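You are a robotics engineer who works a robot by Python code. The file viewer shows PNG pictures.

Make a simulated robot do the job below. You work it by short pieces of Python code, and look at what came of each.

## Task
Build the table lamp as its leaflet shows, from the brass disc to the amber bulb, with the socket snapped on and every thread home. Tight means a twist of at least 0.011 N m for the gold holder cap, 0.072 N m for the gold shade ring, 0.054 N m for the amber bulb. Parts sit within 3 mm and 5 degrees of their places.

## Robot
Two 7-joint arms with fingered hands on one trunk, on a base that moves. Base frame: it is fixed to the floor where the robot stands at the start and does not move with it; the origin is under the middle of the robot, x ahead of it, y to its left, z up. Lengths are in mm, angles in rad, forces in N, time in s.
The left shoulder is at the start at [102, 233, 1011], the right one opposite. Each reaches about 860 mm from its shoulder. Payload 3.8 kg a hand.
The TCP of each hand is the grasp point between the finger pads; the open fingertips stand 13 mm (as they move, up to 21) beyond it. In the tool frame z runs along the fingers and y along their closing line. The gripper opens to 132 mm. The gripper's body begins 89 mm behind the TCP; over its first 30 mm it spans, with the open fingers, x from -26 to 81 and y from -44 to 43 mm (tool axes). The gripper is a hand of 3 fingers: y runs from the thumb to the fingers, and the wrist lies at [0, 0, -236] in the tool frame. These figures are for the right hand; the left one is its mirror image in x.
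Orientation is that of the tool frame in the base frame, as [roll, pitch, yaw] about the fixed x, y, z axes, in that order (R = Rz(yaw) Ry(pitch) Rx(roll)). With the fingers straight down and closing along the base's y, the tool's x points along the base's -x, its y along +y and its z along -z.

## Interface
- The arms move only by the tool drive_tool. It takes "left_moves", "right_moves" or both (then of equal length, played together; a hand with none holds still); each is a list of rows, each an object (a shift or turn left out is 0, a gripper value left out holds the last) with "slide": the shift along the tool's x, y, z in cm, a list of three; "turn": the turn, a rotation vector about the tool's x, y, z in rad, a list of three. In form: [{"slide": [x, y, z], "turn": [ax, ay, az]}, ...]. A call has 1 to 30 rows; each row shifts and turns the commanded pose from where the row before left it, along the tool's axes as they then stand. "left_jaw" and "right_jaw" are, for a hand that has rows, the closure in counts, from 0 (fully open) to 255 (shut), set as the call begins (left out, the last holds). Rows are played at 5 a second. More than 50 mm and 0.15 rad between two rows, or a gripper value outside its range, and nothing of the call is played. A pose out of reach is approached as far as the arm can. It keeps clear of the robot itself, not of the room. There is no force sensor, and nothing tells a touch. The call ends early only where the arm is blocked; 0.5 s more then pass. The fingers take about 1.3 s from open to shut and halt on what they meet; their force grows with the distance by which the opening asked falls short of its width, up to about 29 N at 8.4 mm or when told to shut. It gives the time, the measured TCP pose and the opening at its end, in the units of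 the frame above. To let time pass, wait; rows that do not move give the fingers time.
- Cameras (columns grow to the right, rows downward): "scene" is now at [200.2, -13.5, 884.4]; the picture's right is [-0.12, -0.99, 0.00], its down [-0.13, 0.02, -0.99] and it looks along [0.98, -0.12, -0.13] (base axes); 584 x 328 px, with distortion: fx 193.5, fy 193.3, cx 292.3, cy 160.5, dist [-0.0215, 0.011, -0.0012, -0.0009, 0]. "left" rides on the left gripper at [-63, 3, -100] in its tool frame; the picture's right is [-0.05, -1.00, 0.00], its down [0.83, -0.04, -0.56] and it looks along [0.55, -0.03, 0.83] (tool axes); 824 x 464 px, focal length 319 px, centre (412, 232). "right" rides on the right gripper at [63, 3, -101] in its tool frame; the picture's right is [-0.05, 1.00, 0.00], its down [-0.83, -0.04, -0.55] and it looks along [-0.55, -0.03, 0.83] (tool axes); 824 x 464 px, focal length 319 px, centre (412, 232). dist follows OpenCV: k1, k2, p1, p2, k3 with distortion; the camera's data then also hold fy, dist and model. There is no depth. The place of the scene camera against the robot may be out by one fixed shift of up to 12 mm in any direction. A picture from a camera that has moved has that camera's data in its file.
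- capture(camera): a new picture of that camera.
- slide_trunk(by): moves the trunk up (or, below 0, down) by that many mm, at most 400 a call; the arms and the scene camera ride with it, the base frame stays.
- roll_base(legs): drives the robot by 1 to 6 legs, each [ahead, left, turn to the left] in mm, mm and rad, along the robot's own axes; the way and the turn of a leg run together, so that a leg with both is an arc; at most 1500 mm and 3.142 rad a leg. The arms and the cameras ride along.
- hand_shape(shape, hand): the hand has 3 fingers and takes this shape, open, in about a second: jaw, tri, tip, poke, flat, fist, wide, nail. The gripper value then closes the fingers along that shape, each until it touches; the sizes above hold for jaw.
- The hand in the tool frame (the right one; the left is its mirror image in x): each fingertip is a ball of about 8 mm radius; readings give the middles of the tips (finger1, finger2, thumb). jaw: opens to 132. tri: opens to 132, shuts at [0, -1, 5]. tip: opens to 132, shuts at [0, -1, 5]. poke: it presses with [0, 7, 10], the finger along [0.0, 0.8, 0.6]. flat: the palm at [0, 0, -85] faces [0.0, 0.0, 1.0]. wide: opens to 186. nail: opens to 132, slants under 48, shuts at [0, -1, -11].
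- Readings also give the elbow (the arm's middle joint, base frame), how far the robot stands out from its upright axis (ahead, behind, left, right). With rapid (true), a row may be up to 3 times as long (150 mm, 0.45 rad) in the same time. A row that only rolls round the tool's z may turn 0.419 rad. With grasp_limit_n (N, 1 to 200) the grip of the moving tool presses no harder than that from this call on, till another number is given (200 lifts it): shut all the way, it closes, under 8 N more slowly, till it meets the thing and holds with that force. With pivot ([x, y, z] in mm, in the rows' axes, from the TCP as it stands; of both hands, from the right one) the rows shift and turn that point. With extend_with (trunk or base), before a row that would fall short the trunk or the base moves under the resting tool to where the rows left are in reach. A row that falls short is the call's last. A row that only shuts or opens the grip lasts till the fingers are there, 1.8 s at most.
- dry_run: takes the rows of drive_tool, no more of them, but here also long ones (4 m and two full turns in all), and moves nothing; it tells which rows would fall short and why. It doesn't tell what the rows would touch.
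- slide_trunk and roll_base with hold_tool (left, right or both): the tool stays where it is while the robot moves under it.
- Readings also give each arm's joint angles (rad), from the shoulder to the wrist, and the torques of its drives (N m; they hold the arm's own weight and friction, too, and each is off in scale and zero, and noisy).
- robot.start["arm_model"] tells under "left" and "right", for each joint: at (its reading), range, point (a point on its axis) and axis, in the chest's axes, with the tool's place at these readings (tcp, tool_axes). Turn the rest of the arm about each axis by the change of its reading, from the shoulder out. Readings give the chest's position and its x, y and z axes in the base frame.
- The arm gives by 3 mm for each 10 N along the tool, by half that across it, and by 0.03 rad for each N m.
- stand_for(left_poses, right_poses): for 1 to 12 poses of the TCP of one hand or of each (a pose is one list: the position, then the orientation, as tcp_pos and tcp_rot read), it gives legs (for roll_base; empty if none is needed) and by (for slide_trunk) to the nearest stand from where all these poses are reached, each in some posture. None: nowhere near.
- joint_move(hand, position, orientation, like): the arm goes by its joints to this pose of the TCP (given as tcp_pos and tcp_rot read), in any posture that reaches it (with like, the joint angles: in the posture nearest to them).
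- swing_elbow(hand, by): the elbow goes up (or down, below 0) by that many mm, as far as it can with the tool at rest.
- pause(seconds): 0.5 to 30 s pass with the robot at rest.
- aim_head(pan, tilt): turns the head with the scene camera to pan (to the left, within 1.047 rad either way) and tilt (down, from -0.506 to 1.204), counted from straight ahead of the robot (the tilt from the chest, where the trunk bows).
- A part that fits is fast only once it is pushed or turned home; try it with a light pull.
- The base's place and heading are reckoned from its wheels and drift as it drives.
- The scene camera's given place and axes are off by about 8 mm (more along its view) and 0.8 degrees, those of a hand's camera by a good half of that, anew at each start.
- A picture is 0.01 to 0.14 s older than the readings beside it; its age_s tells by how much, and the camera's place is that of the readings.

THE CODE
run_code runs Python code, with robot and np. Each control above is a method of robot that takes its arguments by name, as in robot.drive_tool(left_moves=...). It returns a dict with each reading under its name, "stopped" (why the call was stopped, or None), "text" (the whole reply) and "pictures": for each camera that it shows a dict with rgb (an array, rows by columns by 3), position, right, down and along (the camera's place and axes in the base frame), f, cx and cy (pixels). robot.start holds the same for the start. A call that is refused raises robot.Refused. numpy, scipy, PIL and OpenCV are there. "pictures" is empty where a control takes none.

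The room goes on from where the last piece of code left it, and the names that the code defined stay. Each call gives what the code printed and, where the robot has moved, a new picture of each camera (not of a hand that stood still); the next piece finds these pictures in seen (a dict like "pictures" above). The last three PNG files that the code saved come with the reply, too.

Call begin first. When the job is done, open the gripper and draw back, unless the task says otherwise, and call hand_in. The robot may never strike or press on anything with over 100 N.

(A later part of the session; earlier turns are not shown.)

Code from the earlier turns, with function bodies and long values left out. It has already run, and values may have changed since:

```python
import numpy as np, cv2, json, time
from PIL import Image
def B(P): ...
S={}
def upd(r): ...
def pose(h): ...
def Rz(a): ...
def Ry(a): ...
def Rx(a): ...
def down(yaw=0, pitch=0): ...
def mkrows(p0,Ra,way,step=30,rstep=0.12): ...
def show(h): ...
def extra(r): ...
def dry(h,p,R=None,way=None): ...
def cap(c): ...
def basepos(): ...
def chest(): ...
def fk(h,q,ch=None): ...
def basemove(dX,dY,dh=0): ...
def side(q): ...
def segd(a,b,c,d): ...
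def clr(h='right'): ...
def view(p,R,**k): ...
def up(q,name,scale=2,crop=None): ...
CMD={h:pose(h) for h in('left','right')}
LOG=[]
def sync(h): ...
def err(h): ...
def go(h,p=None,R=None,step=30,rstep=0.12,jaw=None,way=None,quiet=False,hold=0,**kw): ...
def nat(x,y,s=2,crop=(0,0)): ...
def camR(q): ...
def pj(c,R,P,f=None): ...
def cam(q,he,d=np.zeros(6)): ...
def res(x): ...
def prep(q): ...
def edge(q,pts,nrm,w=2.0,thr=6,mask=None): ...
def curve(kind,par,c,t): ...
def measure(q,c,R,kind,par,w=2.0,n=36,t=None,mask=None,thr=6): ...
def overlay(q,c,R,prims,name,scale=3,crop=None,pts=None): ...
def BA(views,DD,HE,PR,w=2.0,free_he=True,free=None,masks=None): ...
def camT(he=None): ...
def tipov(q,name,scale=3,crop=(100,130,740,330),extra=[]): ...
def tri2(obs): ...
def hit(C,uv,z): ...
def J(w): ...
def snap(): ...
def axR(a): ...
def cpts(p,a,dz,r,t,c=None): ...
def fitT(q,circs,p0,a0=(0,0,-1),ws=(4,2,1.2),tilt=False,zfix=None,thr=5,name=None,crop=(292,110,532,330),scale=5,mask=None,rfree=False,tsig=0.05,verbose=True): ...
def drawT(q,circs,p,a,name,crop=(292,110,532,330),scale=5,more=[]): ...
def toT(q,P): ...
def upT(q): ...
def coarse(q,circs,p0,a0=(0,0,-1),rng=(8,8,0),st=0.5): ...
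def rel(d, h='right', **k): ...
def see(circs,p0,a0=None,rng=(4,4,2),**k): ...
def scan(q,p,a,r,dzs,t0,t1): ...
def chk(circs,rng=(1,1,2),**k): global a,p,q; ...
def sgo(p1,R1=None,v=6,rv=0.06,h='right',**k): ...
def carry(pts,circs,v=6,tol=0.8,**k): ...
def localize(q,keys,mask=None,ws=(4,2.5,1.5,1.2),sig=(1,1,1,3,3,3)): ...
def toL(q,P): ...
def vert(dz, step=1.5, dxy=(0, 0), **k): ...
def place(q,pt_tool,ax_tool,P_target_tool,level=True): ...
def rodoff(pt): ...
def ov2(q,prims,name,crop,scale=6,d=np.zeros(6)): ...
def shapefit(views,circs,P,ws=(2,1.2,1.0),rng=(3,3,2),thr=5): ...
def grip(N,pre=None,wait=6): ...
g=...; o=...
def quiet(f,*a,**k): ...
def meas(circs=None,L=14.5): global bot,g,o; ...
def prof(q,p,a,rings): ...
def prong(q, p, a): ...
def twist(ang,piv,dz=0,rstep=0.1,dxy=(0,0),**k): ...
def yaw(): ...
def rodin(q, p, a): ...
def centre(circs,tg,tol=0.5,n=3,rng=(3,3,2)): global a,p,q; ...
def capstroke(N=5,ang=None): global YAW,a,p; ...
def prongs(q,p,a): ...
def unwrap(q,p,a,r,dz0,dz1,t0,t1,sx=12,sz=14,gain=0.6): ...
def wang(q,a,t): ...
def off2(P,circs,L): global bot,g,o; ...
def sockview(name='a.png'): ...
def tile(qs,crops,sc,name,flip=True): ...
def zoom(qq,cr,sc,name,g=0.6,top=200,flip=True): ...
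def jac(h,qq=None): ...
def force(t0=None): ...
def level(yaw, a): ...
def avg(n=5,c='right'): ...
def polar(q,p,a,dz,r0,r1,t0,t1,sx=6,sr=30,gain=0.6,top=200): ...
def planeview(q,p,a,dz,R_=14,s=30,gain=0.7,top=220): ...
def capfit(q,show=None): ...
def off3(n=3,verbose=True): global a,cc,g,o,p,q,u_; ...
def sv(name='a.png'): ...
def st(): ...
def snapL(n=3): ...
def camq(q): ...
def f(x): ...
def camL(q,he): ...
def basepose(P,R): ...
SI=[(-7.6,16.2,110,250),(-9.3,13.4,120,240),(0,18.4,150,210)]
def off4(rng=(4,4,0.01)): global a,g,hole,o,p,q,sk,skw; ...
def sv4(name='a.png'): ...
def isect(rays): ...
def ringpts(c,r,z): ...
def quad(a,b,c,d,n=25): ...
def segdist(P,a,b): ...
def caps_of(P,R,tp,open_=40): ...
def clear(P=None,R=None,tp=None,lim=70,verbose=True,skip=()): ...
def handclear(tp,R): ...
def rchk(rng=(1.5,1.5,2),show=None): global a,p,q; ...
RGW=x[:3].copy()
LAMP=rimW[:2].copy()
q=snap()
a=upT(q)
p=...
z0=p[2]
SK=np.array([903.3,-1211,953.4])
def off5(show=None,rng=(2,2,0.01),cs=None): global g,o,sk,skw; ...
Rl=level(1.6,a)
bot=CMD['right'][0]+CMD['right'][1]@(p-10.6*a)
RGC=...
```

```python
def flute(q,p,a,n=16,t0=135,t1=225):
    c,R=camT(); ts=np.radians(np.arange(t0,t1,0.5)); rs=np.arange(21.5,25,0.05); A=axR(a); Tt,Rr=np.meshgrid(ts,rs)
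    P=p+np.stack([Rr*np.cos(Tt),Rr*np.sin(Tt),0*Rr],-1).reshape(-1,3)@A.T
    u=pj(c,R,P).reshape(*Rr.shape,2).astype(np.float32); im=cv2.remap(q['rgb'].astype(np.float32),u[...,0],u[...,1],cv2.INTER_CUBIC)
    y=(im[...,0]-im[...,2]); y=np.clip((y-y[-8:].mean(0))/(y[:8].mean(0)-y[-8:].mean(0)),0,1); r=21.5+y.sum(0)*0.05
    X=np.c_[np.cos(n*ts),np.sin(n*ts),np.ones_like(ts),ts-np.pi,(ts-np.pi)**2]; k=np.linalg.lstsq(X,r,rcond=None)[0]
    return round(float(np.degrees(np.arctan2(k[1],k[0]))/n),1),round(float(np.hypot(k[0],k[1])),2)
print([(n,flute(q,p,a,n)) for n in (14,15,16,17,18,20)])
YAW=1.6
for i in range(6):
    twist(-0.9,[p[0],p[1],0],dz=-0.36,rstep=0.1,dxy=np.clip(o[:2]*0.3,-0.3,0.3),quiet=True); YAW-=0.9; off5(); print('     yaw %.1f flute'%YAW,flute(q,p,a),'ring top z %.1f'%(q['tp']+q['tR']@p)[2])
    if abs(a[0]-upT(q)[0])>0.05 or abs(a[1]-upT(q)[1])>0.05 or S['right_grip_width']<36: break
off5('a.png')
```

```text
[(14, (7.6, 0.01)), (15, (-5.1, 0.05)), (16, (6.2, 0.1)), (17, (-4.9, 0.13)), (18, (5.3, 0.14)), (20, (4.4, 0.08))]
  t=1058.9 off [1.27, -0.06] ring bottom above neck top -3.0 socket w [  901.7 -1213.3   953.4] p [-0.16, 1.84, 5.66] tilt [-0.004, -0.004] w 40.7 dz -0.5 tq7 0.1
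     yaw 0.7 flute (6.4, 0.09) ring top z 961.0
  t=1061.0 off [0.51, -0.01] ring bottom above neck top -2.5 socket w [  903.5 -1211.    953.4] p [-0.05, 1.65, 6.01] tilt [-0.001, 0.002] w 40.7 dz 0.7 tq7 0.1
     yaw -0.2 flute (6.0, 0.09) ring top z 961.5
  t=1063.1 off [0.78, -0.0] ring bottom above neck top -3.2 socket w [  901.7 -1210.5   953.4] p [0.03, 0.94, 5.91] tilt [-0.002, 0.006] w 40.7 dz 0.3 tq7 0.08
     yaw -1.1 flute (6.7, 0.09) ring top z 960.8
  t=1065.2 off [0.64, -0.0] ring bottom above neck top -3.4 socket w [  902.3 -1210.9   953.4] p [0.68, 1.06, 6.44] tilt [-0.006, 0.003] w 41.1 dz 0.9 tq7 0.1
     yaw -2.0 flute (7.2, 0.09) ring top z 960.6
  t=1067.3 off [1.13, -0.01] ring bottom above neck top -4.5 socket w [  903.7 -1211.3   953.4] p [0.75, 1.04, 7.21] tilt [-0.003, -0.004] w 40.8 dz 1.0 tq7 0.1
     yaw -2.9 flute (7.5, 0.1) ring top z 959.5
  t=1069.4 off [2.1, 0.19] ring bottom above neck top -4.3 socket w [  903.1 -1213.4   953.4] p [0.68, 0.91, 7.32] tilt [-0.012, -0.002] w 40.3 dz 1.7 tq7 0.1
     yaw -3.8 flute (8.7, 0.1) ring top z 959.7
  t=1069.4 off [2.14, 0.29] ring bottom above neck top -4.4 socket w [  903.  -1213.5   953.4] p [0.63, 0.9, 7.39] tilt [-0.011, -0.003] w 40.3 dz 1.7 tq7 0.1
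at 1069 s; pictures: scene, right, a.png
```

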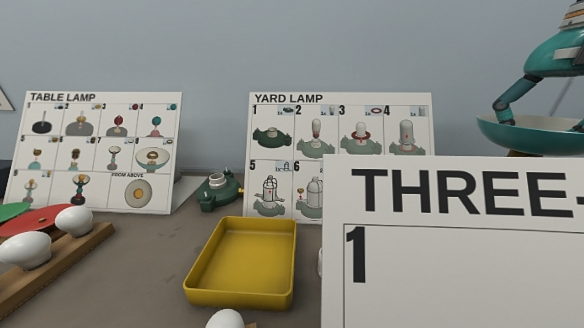

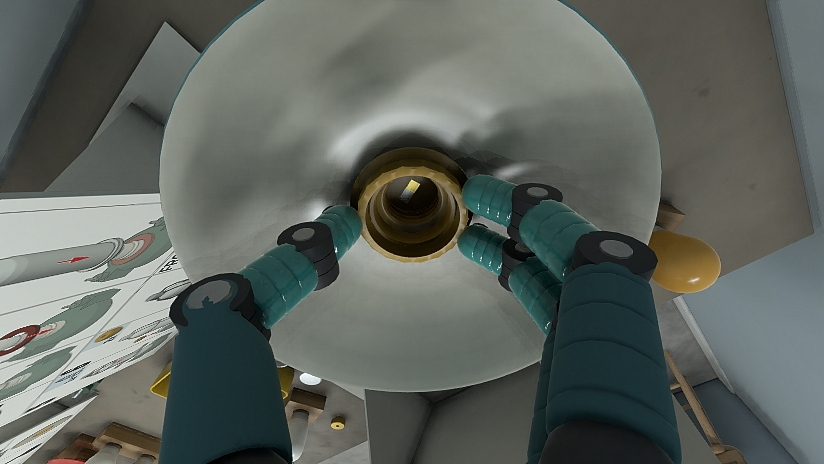

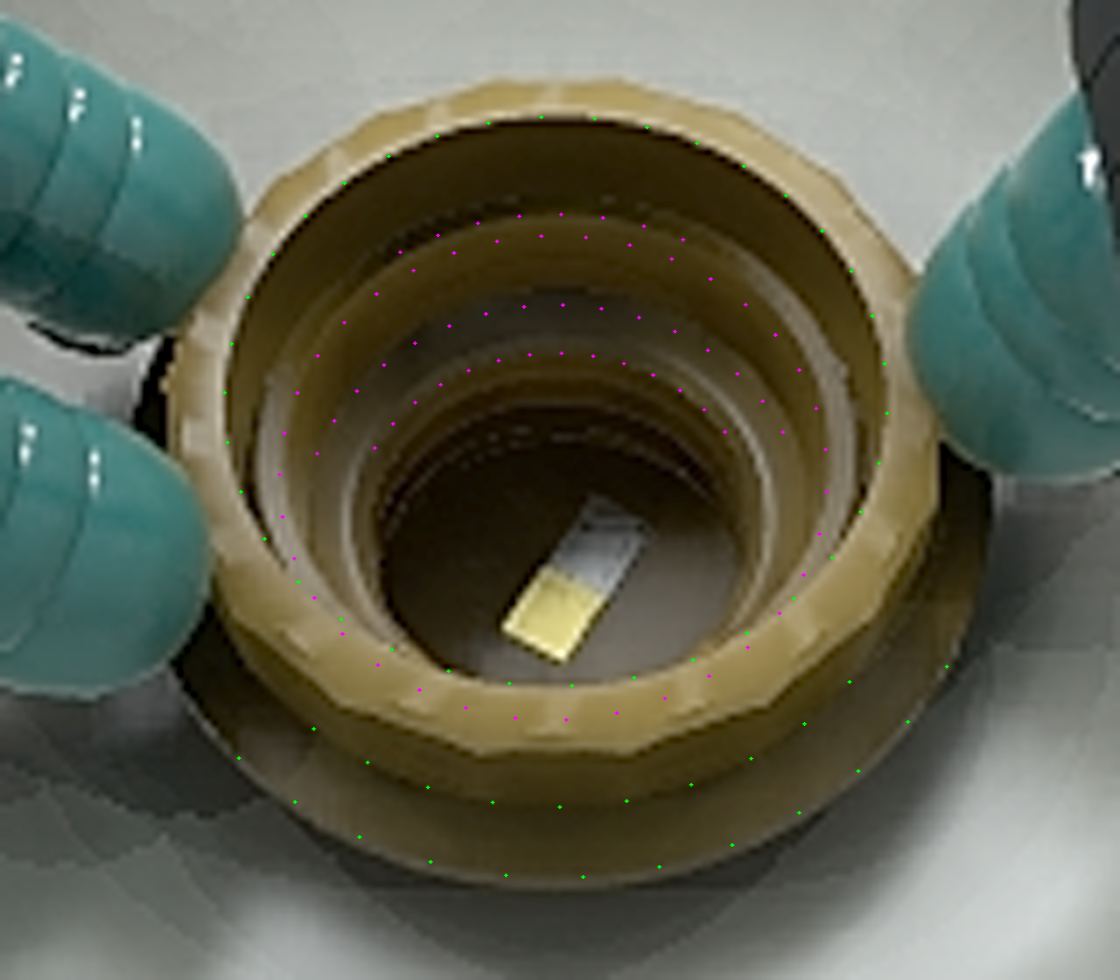

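```python
def rmeas(tag=''):
    global RT_
    quiet(rchk); RT_=q['tp']+q['tR']@p; f=flute(q,p,a,18)
    print('  %s t=%.1f yaw %.2f w=%.1f p'%(tag,S['time_s'],YAW,S['right_grip_width']),np.round(p,2).tolist(),'tilt',np.round((a-upT(q))[:2],3).tolist(),'top',RT_,'flute',f,'dz %.1f'%(pose('right')[0][2]-CMD['right'][0][2]),'tq7',S['right_joint torques'][6]); return f[0]
def ringback(tz=4.5,to=1.7):
    global YAW,p,a
    go('right',jaw=J(53),grasp_limit_n=200,quiet=True,hold=2); quiet(rchk,rng=(3,3,3)); rmeas('open')
    vert(3,quiet=True); p=p+[0,0,3]
    twist(to-YAW,[p[0],p[1],0],rstep=0.14,quiet=True); YAW=to
    centre(RGC,np.array([-0.2,1.5,tz]),tol=0.6)
def ringturn(tot,seg=1.35,pitch=2.5,stop=True):
    global YAW
    f0=rmeas('start'); n=int(np.ceil(tot/seg))
    for i in range(n):
        twist(-tot/n,[p[0],p[1],0],dz=-pitch*tot/n/6.283,rstep=0.1,quiet=True); YAW-=tot/n; f=rmeas()
        if stop and (abs((f-f0+10)%20-10)>4 or S['right_joint torques'][6]>0.16): print('  SLIP/TIGHT'); return False
        f0=f
    return True
ringback(); grip(5,pre=50); ringturn(5.45); drawT(q,RGC,p,a,'a.png',(332,190,492,330),7);
```

```text
open t=1070.7 yaw -3.80 w=52.3 p [0.03, -0.01, 8.33] tilt [-0.008, 0.005] top [  902.  -1211.1   959.6] flute (6.8, 0.13) dz 2.6 tq7 0.07
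  centred [-0.71, 1.37, 4.49]
  grip 40.4 [[12.3, 28.3, 5.6], [-12.8, 27.9, 4.3], [-0.7, -28.9, 3.9]]
  start t=1084.4 yaw 1.70 w=40.4 p [-0.94, 1.03, 5.37] tilt [0.002, -0.005] top [  901.6 -1209.6   960.1] flute (-8.4, 0.13) dz 4.1 tq7 0.06
   t=1087.0 yaw 0.61 w=39.9 p [-0.68, 0.57, 5.11] tilt [-0.003, 0.001] top [  903.7 -1210.9   959.4] flute (-8.4, 0.12) dz 3.6 tq7 0.09
   t=1089.5 yaw -0.48 w=39.9 p [-0.83, 0.25, 5.34] tilt [-0.002, 0.001] top [  902.7 -1212.3   960. ] flute (-7.9, 0.12) dz 4.8 tq7 0.1
   t=1092.0 yaw -1.57 w=39.9 p [-0.79, 0.13, 5.34] tilt [-0.005, 0.003] top [  902.3 -1212.1   959.1] flute (-8.1, 0.13) dz 4.3 tq7 0.1
   t=1094.6 yaw -2.66 w=39.9 p [-0.76, 0.0, 5.62] tilt [-0.009, 0.003] top [  902.7 -1211.8   958. ] flute (-8.1, 0.13) dz 4.0 tq7 0.09
   t=1097.1 yaw -3.75 w=38.6 p [-0.97, -0.47, 6.31] tilt [-0.027, -0.001] top [  902.6 -1211.2   958.9] flute (-8.5, 0.14) dz 6.0 tq7 0.09
at 1097 s; pictures: scene, right, a.png
```

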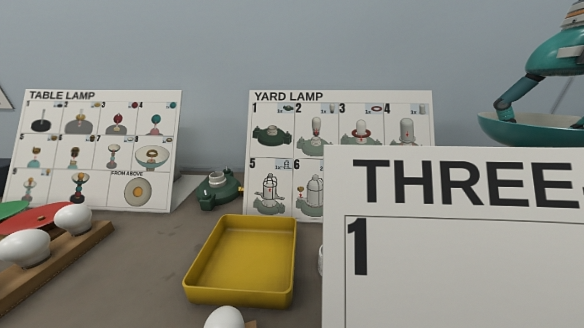

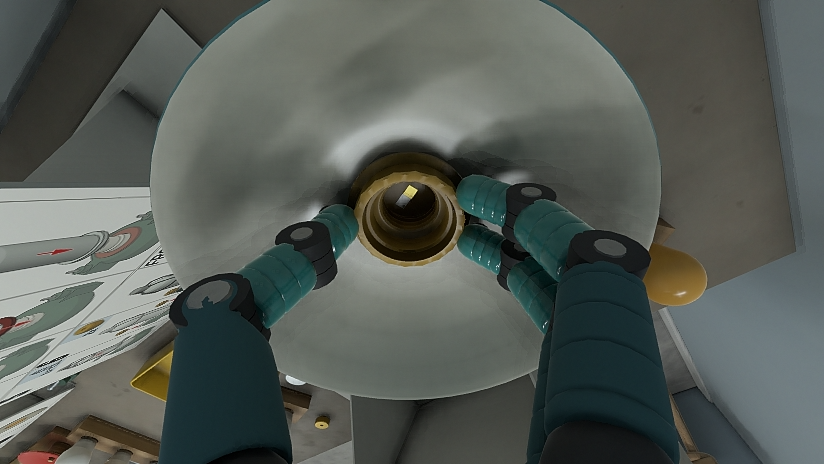

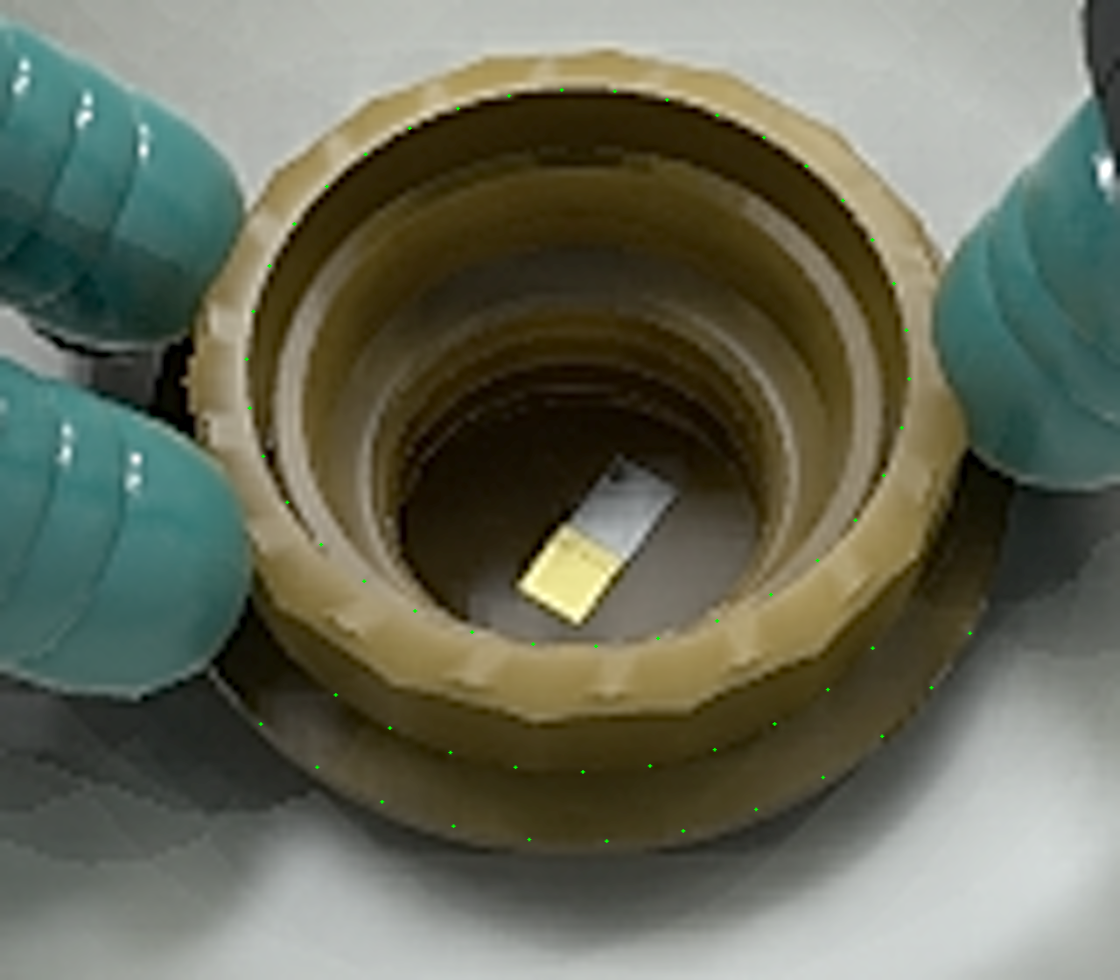

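```python
def tq(): return force([7.5,10.6,4.97,-1.0,-0.05,0.13,0.06])
print(err('right'),S['right_joint torques'],tq())
go('right',jaw=J(53),grasp_limit_n=200,quiet=True,hold=2); quiet(rchk,rng=(3,3,3)); rmeas('open'); print(err('right'),S['right_joint torques'],tq())
for i in range(3):
    vert(3,quiet=True,hold=1); p=p+[0,0,2]; quiet(rchk,rng=(3,3,3)); rmeas('up'); print(err('right'),S['right_joint torques'],tq())
pS,aS=fitT(q,[(0,79.7,50,310)],coarse(q,[(0,79.7,50,310)],toT(q,np.r_[LAMP,986.4]),upT(q),(3,3,2)),upT(q),ws=(2,1.2),tilt=True); print('shade rim',q['tp']+q['tR']@pS,np.round(aS-upT(q),3).tolist()); up(q,'a.png',1.5)
```

```text
(array([ 0.2, -0.9,  6. ]), array([ 0., -0., -0.])) [6.02, 12.47, 4.33, -1.41, -0.52, -0.35, 0.09] [-0.8 -2.8 -0.1]
  open t=1098.6 yaw -3.75 w=52.6 p [-1.08, -1.63, 6.23] tilt [-0.019, -0.001] top [  901.9 -1211.4   958.8] flute (-8.8, 0.13) dz 5.9 tq7 0.06
(array([-1. , -2.1,  5.9]), array([ 0.,  0., -0.])) [7.55, 10.61, 4.94, -1.07, -0.09, 0.15, 0.06] [ 0.2 -0.1 -0.1]
  up t=1099.3 yaw -3.75 w=52.6 p [-0.9, -1.52, 9.04] tilt [-0.034, -0.001] top [  902.1 -1210.4   958.9] flute (-8.9, 0.15) dz 5.8 tq7 0.05
(array([-0.9, -0.8,  5.8]), array([ 0.,  0., -0.])) [7.6, 11.25, 4.98, -1.11, -0.06, 0.07, 0.05] [-0.2 -0.3  0.6]
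  up t=1100.1 yaw -3.75 w=52.6 p [-0.94, -0.65, 12.23] tilt [-0.022, -0.004] top [  901.8 -1210.8   957.5] flute (-8.7, 0.14) dz 4.5 tq7 0.03
(array([-0.6, -0.5,  4.5]), array([ 0.,  0., -0.])) [7.81, 10.37, 5.06, -1.18, -0.09, 0.08, 0.03] [-0.  -0.2  0.5]
  up t=1100.8 yaw -3.75 w=52.6 p [-0.94, -0.48, 15.11] tilt [-0.034, -0.011] top [  901.9 -1211.4   958.2] flute (-8.6, 0.14) dz 5.1 tq7 0.06
(array([-0.5, -0.9,  5.1]), array([ 0.,  0., -0.])) [7.75, 11.26, 5.04, -1.16, -0.07, 0.1, 0.06] [-0.1 -0.3  0.8]
  fit p [-1.01, -0.65, -13.74] axis [0.011, 0.01, -1.0] r  [(0, 33, 0.25)]
shade rim [  901.9 -1210.7   987. ] [0.0, -0.002, -0.0]
at 1101 s; pictures: scene, right, a.png
```

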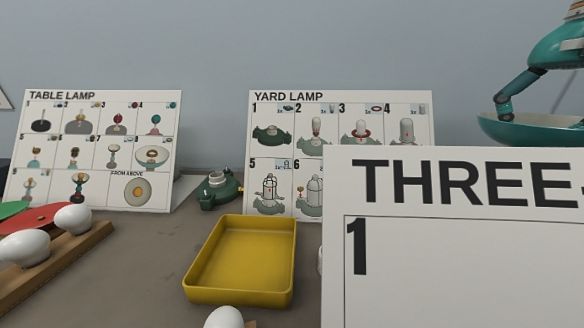

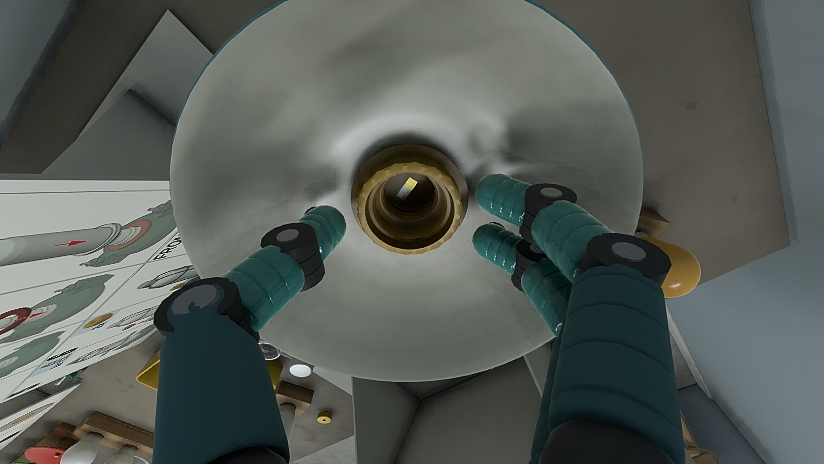

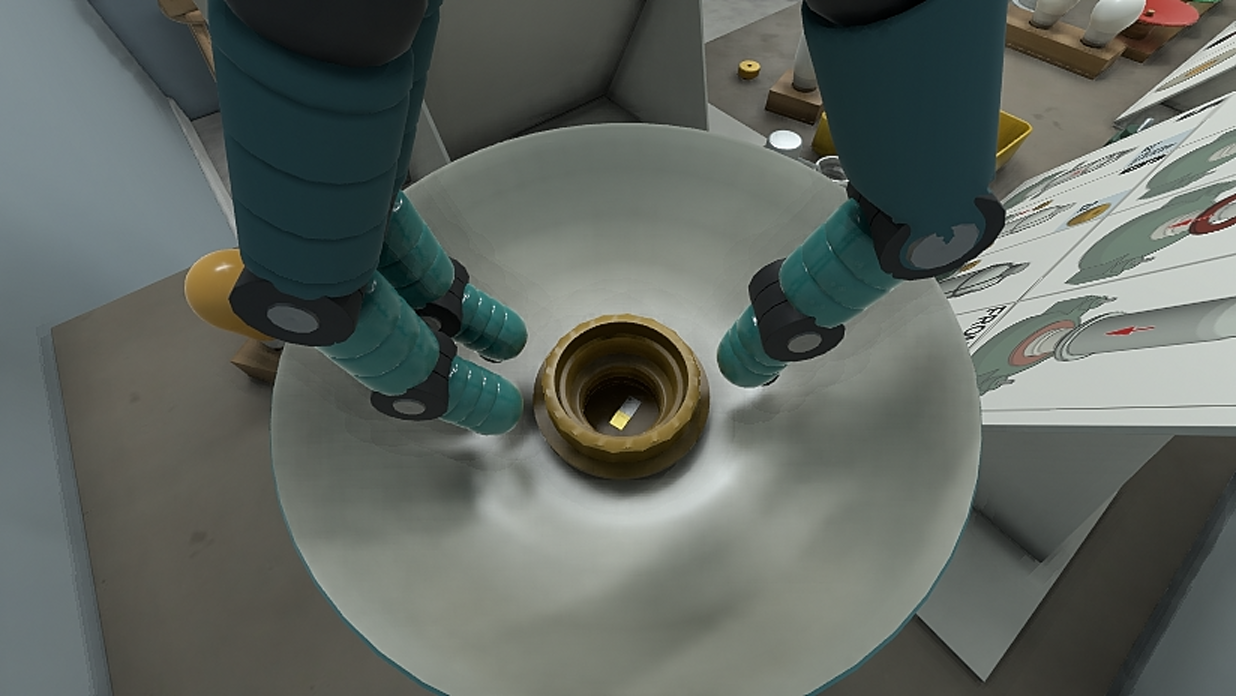

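```python
p0,Ra=CMD['right']; way=[(p0+[0,0,-0.04*i],Rz(-0.1*i)@Ra) for i in range(1,4)]; print(mkrows(p0,Ra,way,49,0.149))
for l in LOG[-32:]: print(np.round(l[3][0]-l[1],1), round(float(np.arctan2(-l[2][1,0],-l[2][0,0])),2))
```

```text
[{'slide': [-5.6038783702639345e-05, -5.2545615470973536e-05, 0.003999262258590551], 'turn': [-0.0014009695925672567, -0.0013136403867755333, 0.09998155646485467]}, {'slide': [-5.6038783702798615e-05, -5.254561547112287e-05, 0.0039992622586019185], 'turn': [-0.0014009695925672617, -0.0013136403867755322, 0.09998155646485475]}, {'slide': [-5.603878370263936e-05, -5.254561547097355e-05, 0.003999262258590553], 'turn': [-0.0014009695925672578, -0.0013136403867755352, 0.0999815564648548]}]
[ 0.7 -0.2 -0.5] 1.6
[ 1.1 -1.2  0. ] 1.6
[ 0.9 -1.1 -0.1] 1.6
[-1.1 -1.3  0.4] 1.6
[ 0.  -0.4 -0.5] 1.6
[-0.2 -0.6  0.9] 1.6
[ 0.5 -0.3  0.3] 1.6
[-0.7 -1.2  1.2] 1.6
[-0.2 -0.8  0.7] 1.6
[ 0.8 -1.7  2. ] 1.6
[ 1.  -2.  -0.5] 0.7
[ 2.6 -0.2  0.7] -0.2
[ 1.4 -0.1  0.3] -1.1
[ 1.  -1.2  0.9] -2.0
[ 1.3 -1.3  1. ] -2.9
[ 0.  -1.8  1.7] 2.48
[ 0.5 -2.2  2.6] 2.48
[-0.1 -1.3  1.9] 2.48
[ 0.4 -1.7  2.7] 1.7
[0.3 0.5 3.4] 1.7
[-0.4  0.4  3.7] 1.7
[-0.4  0.5  3.9] 1.7
[-0.7  0.5  4.1] 1.7
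[ 1.4 -0.4  3.6] 0.61
[ 0.4 -1.5  4.8] -0.48
[ 0.  -1.3  4.3] -1.57
[ 0.4 -1.1  4. ] -2.66
[ 0.2 -0.9  6. ] 2.53
[-1.  -2.1  5.9] 2.53
[-0.9 -0.8  5.8] 2.53
[-0.6 -0.5  4.5] 2.53
[-0.5 -0.9  5.1] 2.53
at 1101 s; pictures: none, as the robot has not moved
```

```python
CMD['right']=(CMD['right'][0]+[-0.3,-0.8,5.2],CMD['right'][1])
def screw(ang,piv,dz,dxy=(0,0),rstep=0.1):
    # a turn about the vertical through piv; slides are bunched into steps of at least 0.25 mm
    p0,Ra=CMD['right']; c=p0+Ra@np.array(piv); n=int(np.ceil(abs(ang)/rstep)); way=[]; sh=Ra@np.array([dxy[0],dxy[1],0])+[0,0,dz]; last=p0.copy()
    for i in range(1,n+1):
        Rr=Rz(ang*i/n)@Ra; P=c-Rr@np.array(piv)+sh*i/n
        if np.linalg.norm(P-last)>0.25: last=P
        way.append((last.copy(),Rr))
    return go('right',way=way,step=49,rstep=0.149,quiet=True)
def ringback(tz=5.0,to=1.7,opened=False):
    global YAW,p,a
    if not opened:
        go('right',jaw=J(53),grasp_limit_n=200,quiet=True,hold=2); quiet(rchk,rng=(3,3,3)); rmeas('open')
        vert(4,quiet=True); p=p+[0,0,4]
    screw(to-YAW,[p[0],p[1],0],0,rstep=0.14); YAW=to; go('right',R=down(to),quiet=True)
    centre(RGC,np.array([-0.2,1.2,tz]),tol=0.6)
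def ringturn(tot,seg=1.1,pitch=2.5,stop=True):
    global YAW
    f0=rmeas('start'); n=int(np.ceil(tot/seg))
    for i in range(n):
        screw(-tot/n,[p[0],p[1],0],-pitch*tot/n/6.283); YAW-=tot/n; f=rmeas()
        if stop and (abs((f-f0+10)%20-10)>4 or S['right_joint torques'][6]>0.16): print('  SLIP/TIGHT'); return False
        f0=f
    return True
ringback(opened=True); grip(5,pre=50); ringturn(5.45); drawT(q,RGC,p,a,'a.png',(332,190,492,330),7);
```

```text
centred [-0.2, 1.32, 5.53]
  grip 41.2 [[11.8, 28.8, 4.4], [-12.5, 27.4, 4.7], [0.2, -29.0, 3.3]]
  start t=1114.1 yaw 1.70 w=41.2 p [0.38, 1.41, 5.63] tilt [0.005, 0.003] top [  902.7 -1211.2   959.3] flute (-1.5, 0.14) dz 1.6 tq7 0.07
   t=1116.7 yaw 0.61 w=41.0 p [0.54, 1.52, 5.34] tilt [-0.005, 0.002] top [  903.7 -1211.4   957. ] flute (-1.2, 0.13) dz -0.6 tq7 0.09
   t=1119.2 yaw -0.48 w=41.0 p [0.58, 1.26, 5.43] tilt [-0.005, 0.003] top [  902.8 -1211.8   956.6] flute (-0.9, 0.14) dz -0.5 tq7 0.08
   t=1121.7 yaw -1.57 w=41.0 p [0.46, 1.15, 5.74] tilt [0.0, 0.0] top [  902.3 -1211.4   956. ] flute (-1.2, 0.13) dz -0.4 tq7 0.09
   t=1124.2 yaw -2.66 w=40.8 p [0.43, 0.35, 5.6] tilt [0.005, 0.005] top [  902.9 -1211.6   955.4] flute (-1.6, 0.13) dz -0.7 tq7 0.1
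   t=1126.7 yaw -3.75 w=40.8 p [0.57, 0.58, 5.57] tilt [0.014, 0.005] top [  902.3 -1211.5   955.1] flute (-1.7, 0.12) dz -0.7 tq7 0.09
at 1127 s; pictures: scene, right, a.png
```

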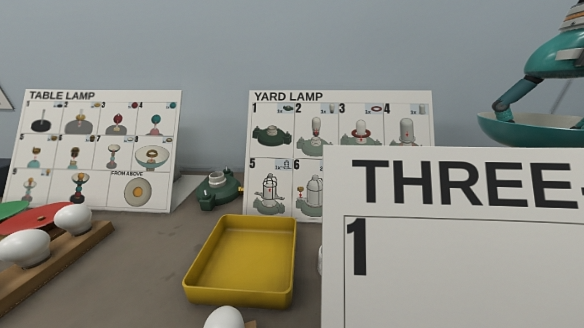

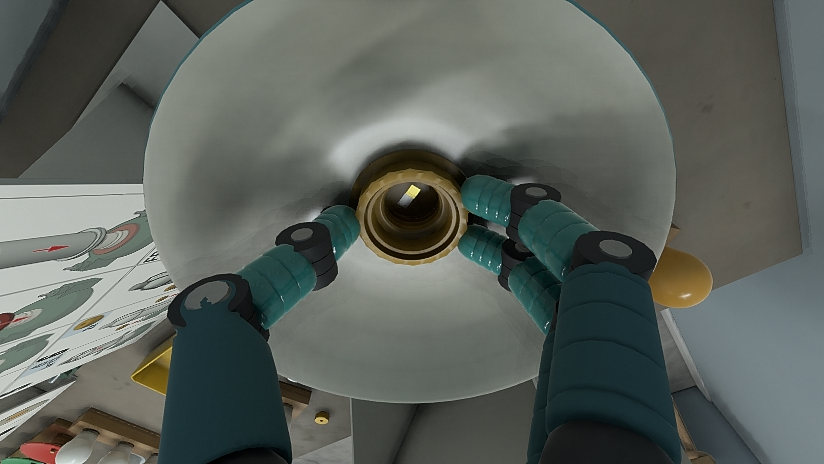

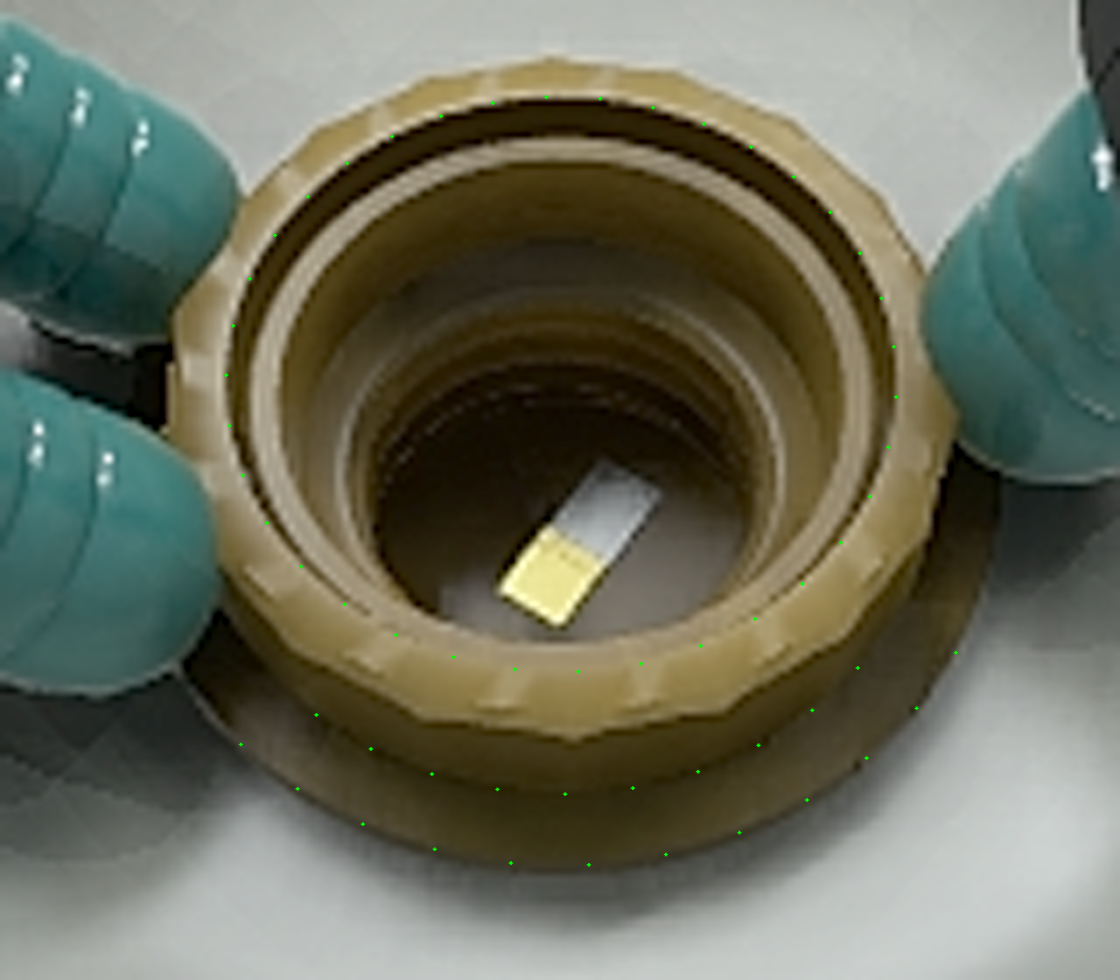

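```python
ringback(tz=6.2); grip(5,pre=50); done=not ringturn(5.45,seg=0.7); drawT(q,RGC,p,a,'a.png',(332,190,492,330),7);
```

```text
open t=1128.2 yaw -3.75 w=51.5 p [1.14, 0.33, 5.1] tilt [0.019, 0.005] top [  902.8 -1211.8   955.6] flute (-1.6, 0.13) dz -0.7 tq7 0.06
  centred [-0.07, 0.98, 6.39]
  grip 41.0 [[11.6, 28.0, 5.1], [-12.0, 28.4, 5.1], [0.5, -28.6, 4.1]]
  start t=1141.2 yaw 1.70 w=41.0 p [-0.31, 1.06, 6.7] tilt [-0.002, 0.002] top [  902.6 -1211.9   956.2] flute (6.5, 0.13) dz 0.1 tq7 0.07
   t=1143.0 yaw 1.02 w=41.1 p [0.02, 0.56, 6.55] tilt [-0.002, -0.001] top [  902.5 -1211.8   956.3] flute (7.1, 0.12) dz 0.2 tq7 0.1
   t=1144.7 yaw 0.34 w=41.1 p [-0.15, 0.59, 6.41] tilt [-0.003, -0.001] top [  903.1 -1210.6   955.2] flute (7.1, 0.12) dz -0.8 tq7 0.1
   t=1146.3 yaw -0.34 w=41.1 p [0.1, 0.53, 6.5] tilt [-0.008, 0.004] top [  903.1 -1210.8   954.7] flute (7.5, 0.11) dz -1.0 tq7 0.1
   t=1148.0 yaw -1.03 w=41.0 p [-0.26, 0.17, 6.35] tilt [-0.004, 0.001] top [  902.8 -1211.6   953.6] flute (7.6, 0.12) dz -2.1 tq7 0.09
   t=1149.8 yaw -1.71 w=41.0 p [-0.32, -0.11, 6.61] tilt [-0.006, 0.002] top [  902.7 -1211.7   953.6] flute (7.4, 0.12) dz -1.7 tq7 0.2
  SLIP/TIGHT
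at 1150 s; pictures: scene, right, a.png
```

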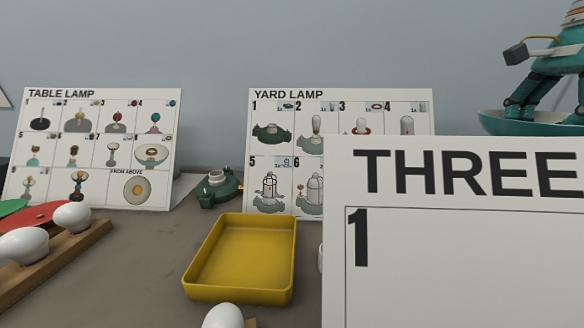

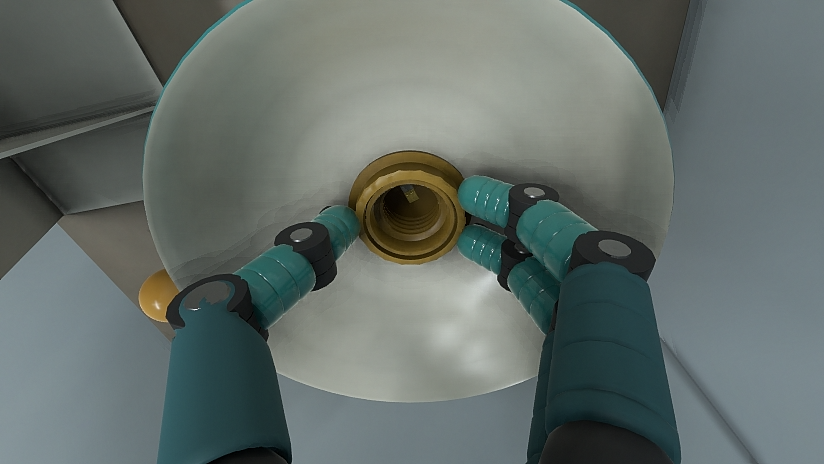

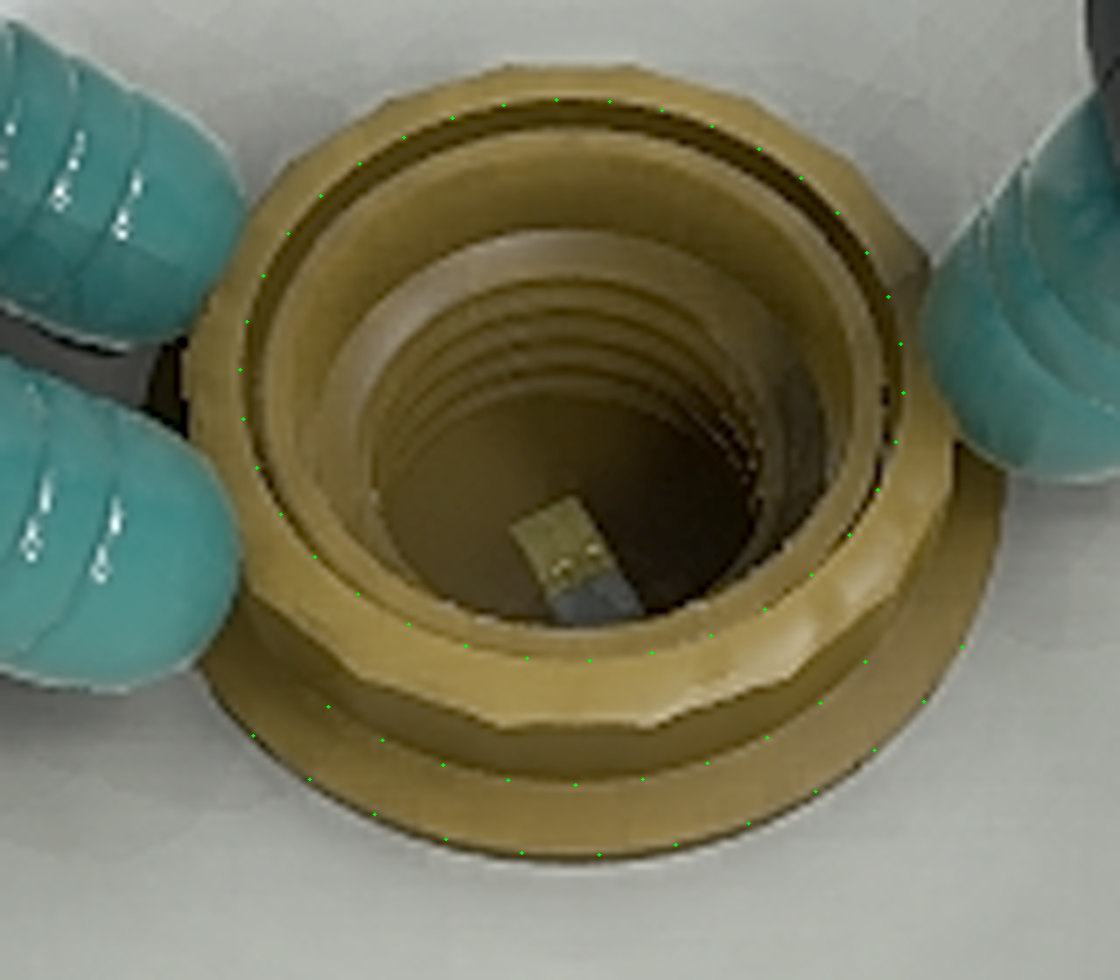

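```python
def tabang(q,ps,dz=-26):
    im=planeview(q,ps,upT(q),dz,R_=9,s=20,gain=1,top=255).astype(float); return im
ims=[]
def tabim():
    ps=p+[0,0,0.8]; im=planeview(q,ps,upT(q),-26,R_=9,s=18,gain=0.6,top=160)
    M=cv2.getRotationMatrix2D((162,162),np.degrees(np.arctan2(-q['tR'][1,0],-q['tR'][0,0])+1.71),1); return cv2.warpAffine(im,M,(324,324))
ims.append(tabim())
for i in range(4):
    screw(-0.07,[p[0],p[1],0],0,rstep=0.035); YAW-=0.07; rmeas(); ims.append(tabim())
    if S['right_joint torques'][6]>0.30: break
Image.fromarray(np.hstack(ims)).save('a.png')
```

```text
t=1150.5 yaw -1.78 w=41.0 p [0.02, 0.14, 6.95] tilt [0.002, 0.002] top [  902.7 -1211.7   953.5] flute (-8.1, 0.12) dz -1.5 tq7 0.13
   t=1151.3 yaw -1.85 w=41.0 p [0.41, 0.3, 7.23] tilt [-0.002, 0.001] top [  902.1 -1211.3   954. ] flute (-4.5, 0.13) dz -0.7 tq7 0.2
   t=1152.2 yaw -1.92 w=40.8 p [-0.61, 0.28, 6.73] tilt [-0.006, 0.004] top [  902.5 -1210.9   955.3] flute (0.0, 0.13) dz 0.1 tq7 0.2
   t=1153.0 yaw -1.99 w=40.4 p [0.09, 0.58, 6.37] tilt [-0.005, 0.0] top [  901.8 -1211.3   954.5] flute (4.1, 0.13) dz -1.0 tq7 0.19
at 1153 s; pictures: scene, right, a.png
```

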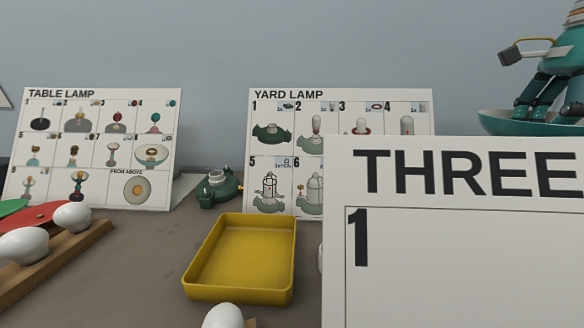

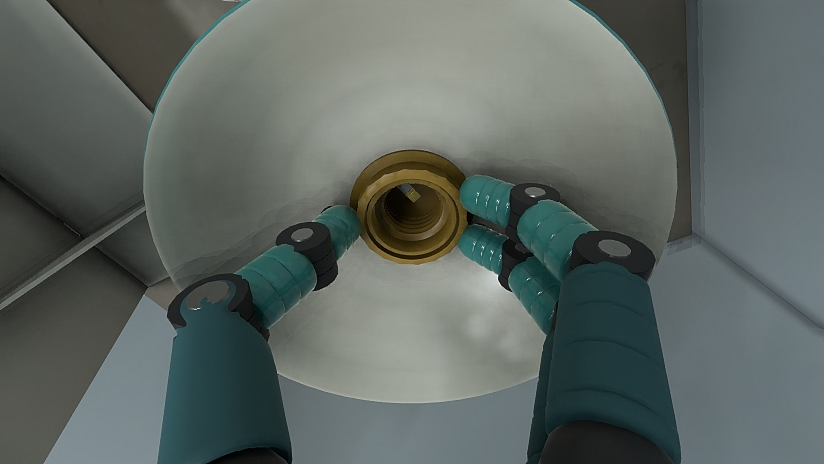

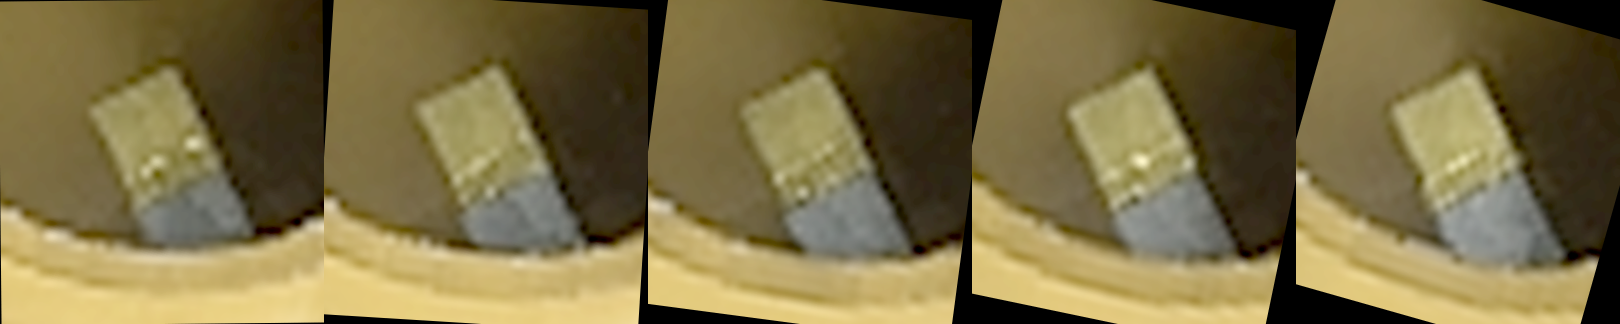

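```python
go('right',jaw=J(53),grasp_limit_n=200,quiet=True,hold=2); quiet(rchk,rng=(3,3,3)); centre(RGC,np.array([-0.2,1.2,6.0]),tol=0.6)
grip(8,pre=50); rmeas(); ims=[tabim()]
for i in range(5):
    screw(-0.05,[p[0],p[1],0],0,rstep=0.025); YAW-=0.05; rmeas(); ims.append(tabim())
    if S['right_joint torques'][6]>0.31: break
Image.fromarray(np.hstack(ims)).save('a.png')
```

```text
centred [-0.73, 1.31, 6.71]
  grip 39.0 [[11.7, 28.1, 5.3], [-11.9, 27.5, 4.7], [-0.2, -27.6, 4.6]]
   t=1158.1 yaw -1.99 w=39.0 p [-0.61, 1.31, 6.29] tilt [-0.002, -0.002] top [  902.3 -1211.4   952.4] flute (4.8, 0.13) dz -2.3 tq7 0.06
   t=1158.7 yaw -2.04 w=39.0 p [-0.69, 1.3, 6.33] tilt [-0.002, -0.002] top [  902.3 -1211.4   952.4] flute (6.8, 0.12) dz -2.3 tq7 0.2
   t=1159.3 yaw -2.09 w=39.0 p [-0.56, 1.21, 6.17] tilt [-0.001, -0.002] top [  903.2 -1211.8   954.7] flute (8.0, 0.12) dz -0.1 tq7 0.26
   t=1159.9 yaw -2.14 w=38.7 p [0.34, 1.08, 6.27] tilt [-0.002, -0.001] top [  901.1 -1211.9   953.5] flute (9.8, 0.11) dz -1.2 tq7 0.24
   t=1160.5 yaw -2.19 w=39.0 p [0.32, 1.2, 6.05] tilt [-0.001, 0.002] top [  901.3 -1211.8   953.7] flute (-8.3, 0.13) dz -1.3 tq7 0.28
   t=1161.1 yaw -2.24 w=38.7 p [-0.22, 1.28, 6.04] tilt [-0.004, -0.001] top [  902.5 -1211.5   955.5] flute (-5.4, 0.13) dz 0.5 tq7 0.3
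at 1161 s; pictures: scene, right, a.png
```

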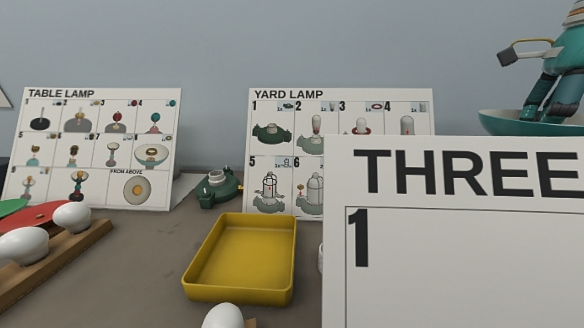

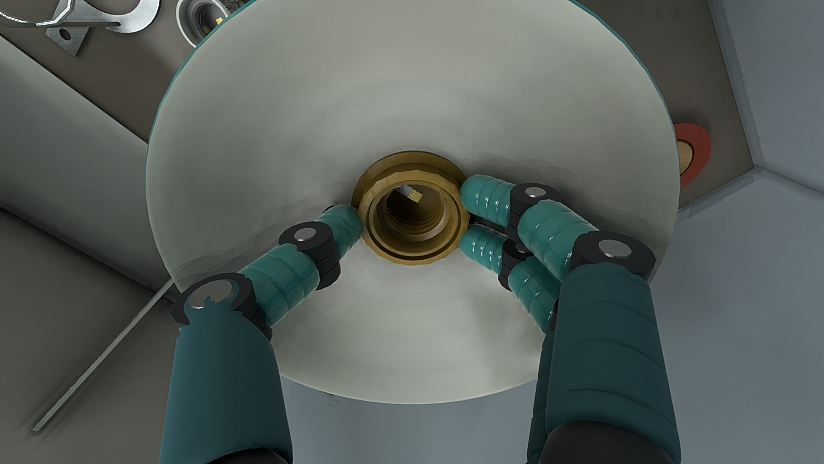

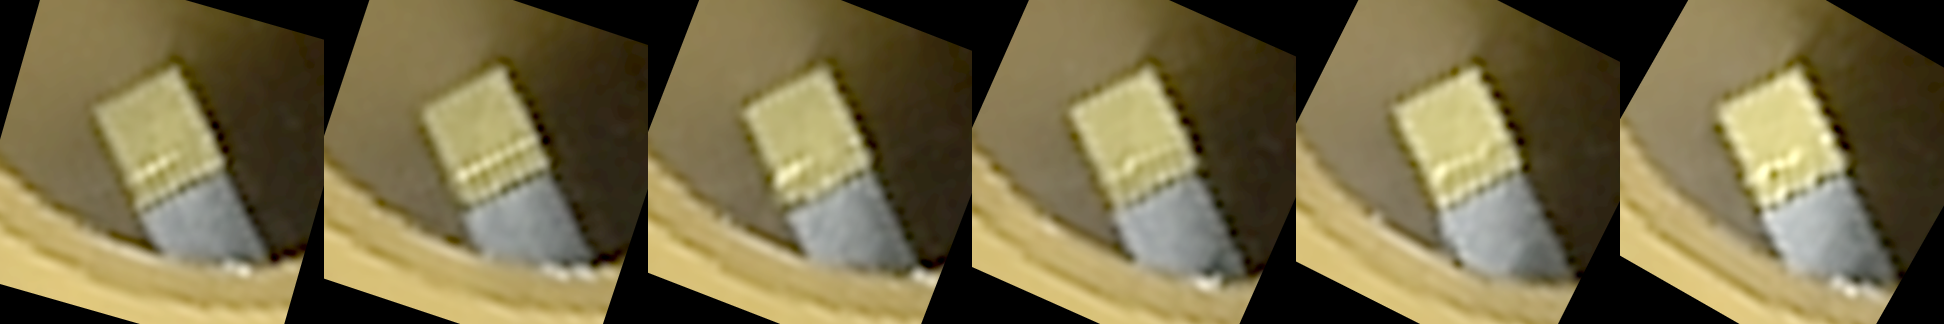

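```python
go('right',jaw=J(53),grasp_limit_n=200,quiet=True,hold=2); quiet(rchk,rng=(3,3,3)); rmeas('open'); RINGTOP=RT_.copy()
vert(10,step=3,quiet=True); vert(65,step=12,quiet=True)
go('right',R=down(-0.3),jaw=J(90),rstep=0.14,quiet=True); e=err('right')[0]; print(e)
BW=np.array([639.5,-1326.5,837.])
w=[(np.array([760,-1330,1040.]),down(0.8)),(np.array([680,-1345,1020.]),down(1.3)),(np.array([640,-1327,835.]),down(1.57))]
dry('right',None,way=w)
go('right',way=w[:1],step=18,quiet=True); clear(); print(S['right_joint angles'])
go('right',[700,-1345,990],down(1.2),step=15,quiet=True); clear(); print(S['right_joint angles']); B1=avg(3); up(B1,'a.png',1.5)
```

```text
open t=1162.6 yaw -2.24 w=52.2 p [0.88, 0.96, 6.44] tilt [-0.002, 0.001] top [  902.5 -1211.3   954.2] flute (-5.0, 0.13) dz -0.4 tq7 0.05
[0.1 0.4 0.1]
every row is in reach
right fingertips at the last pose, as now bent (base frame): [[1428.0, -308.0, 830.0], [1408.0, -295.0, 830.0], [1481.0, -215.0, 830.0]]
   E [  475.4 -1340.2  1362.4] W [  761.3 -1330.3  1275.4] f1/3light 67
[0.972, 2.4, -1.204, 1.899, 2.142, -1.22, -2.251]
   E [  435.3 -1338.2  1365. ] W [  699.2 -1346.9  1224.9] cam/wallY 49 f1/3light 53
[1.049, 2.515, -1.48, 2.073, 2.066, -1.031, -2.704]
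at 1173 s; pictures: scene, right, a.png
```

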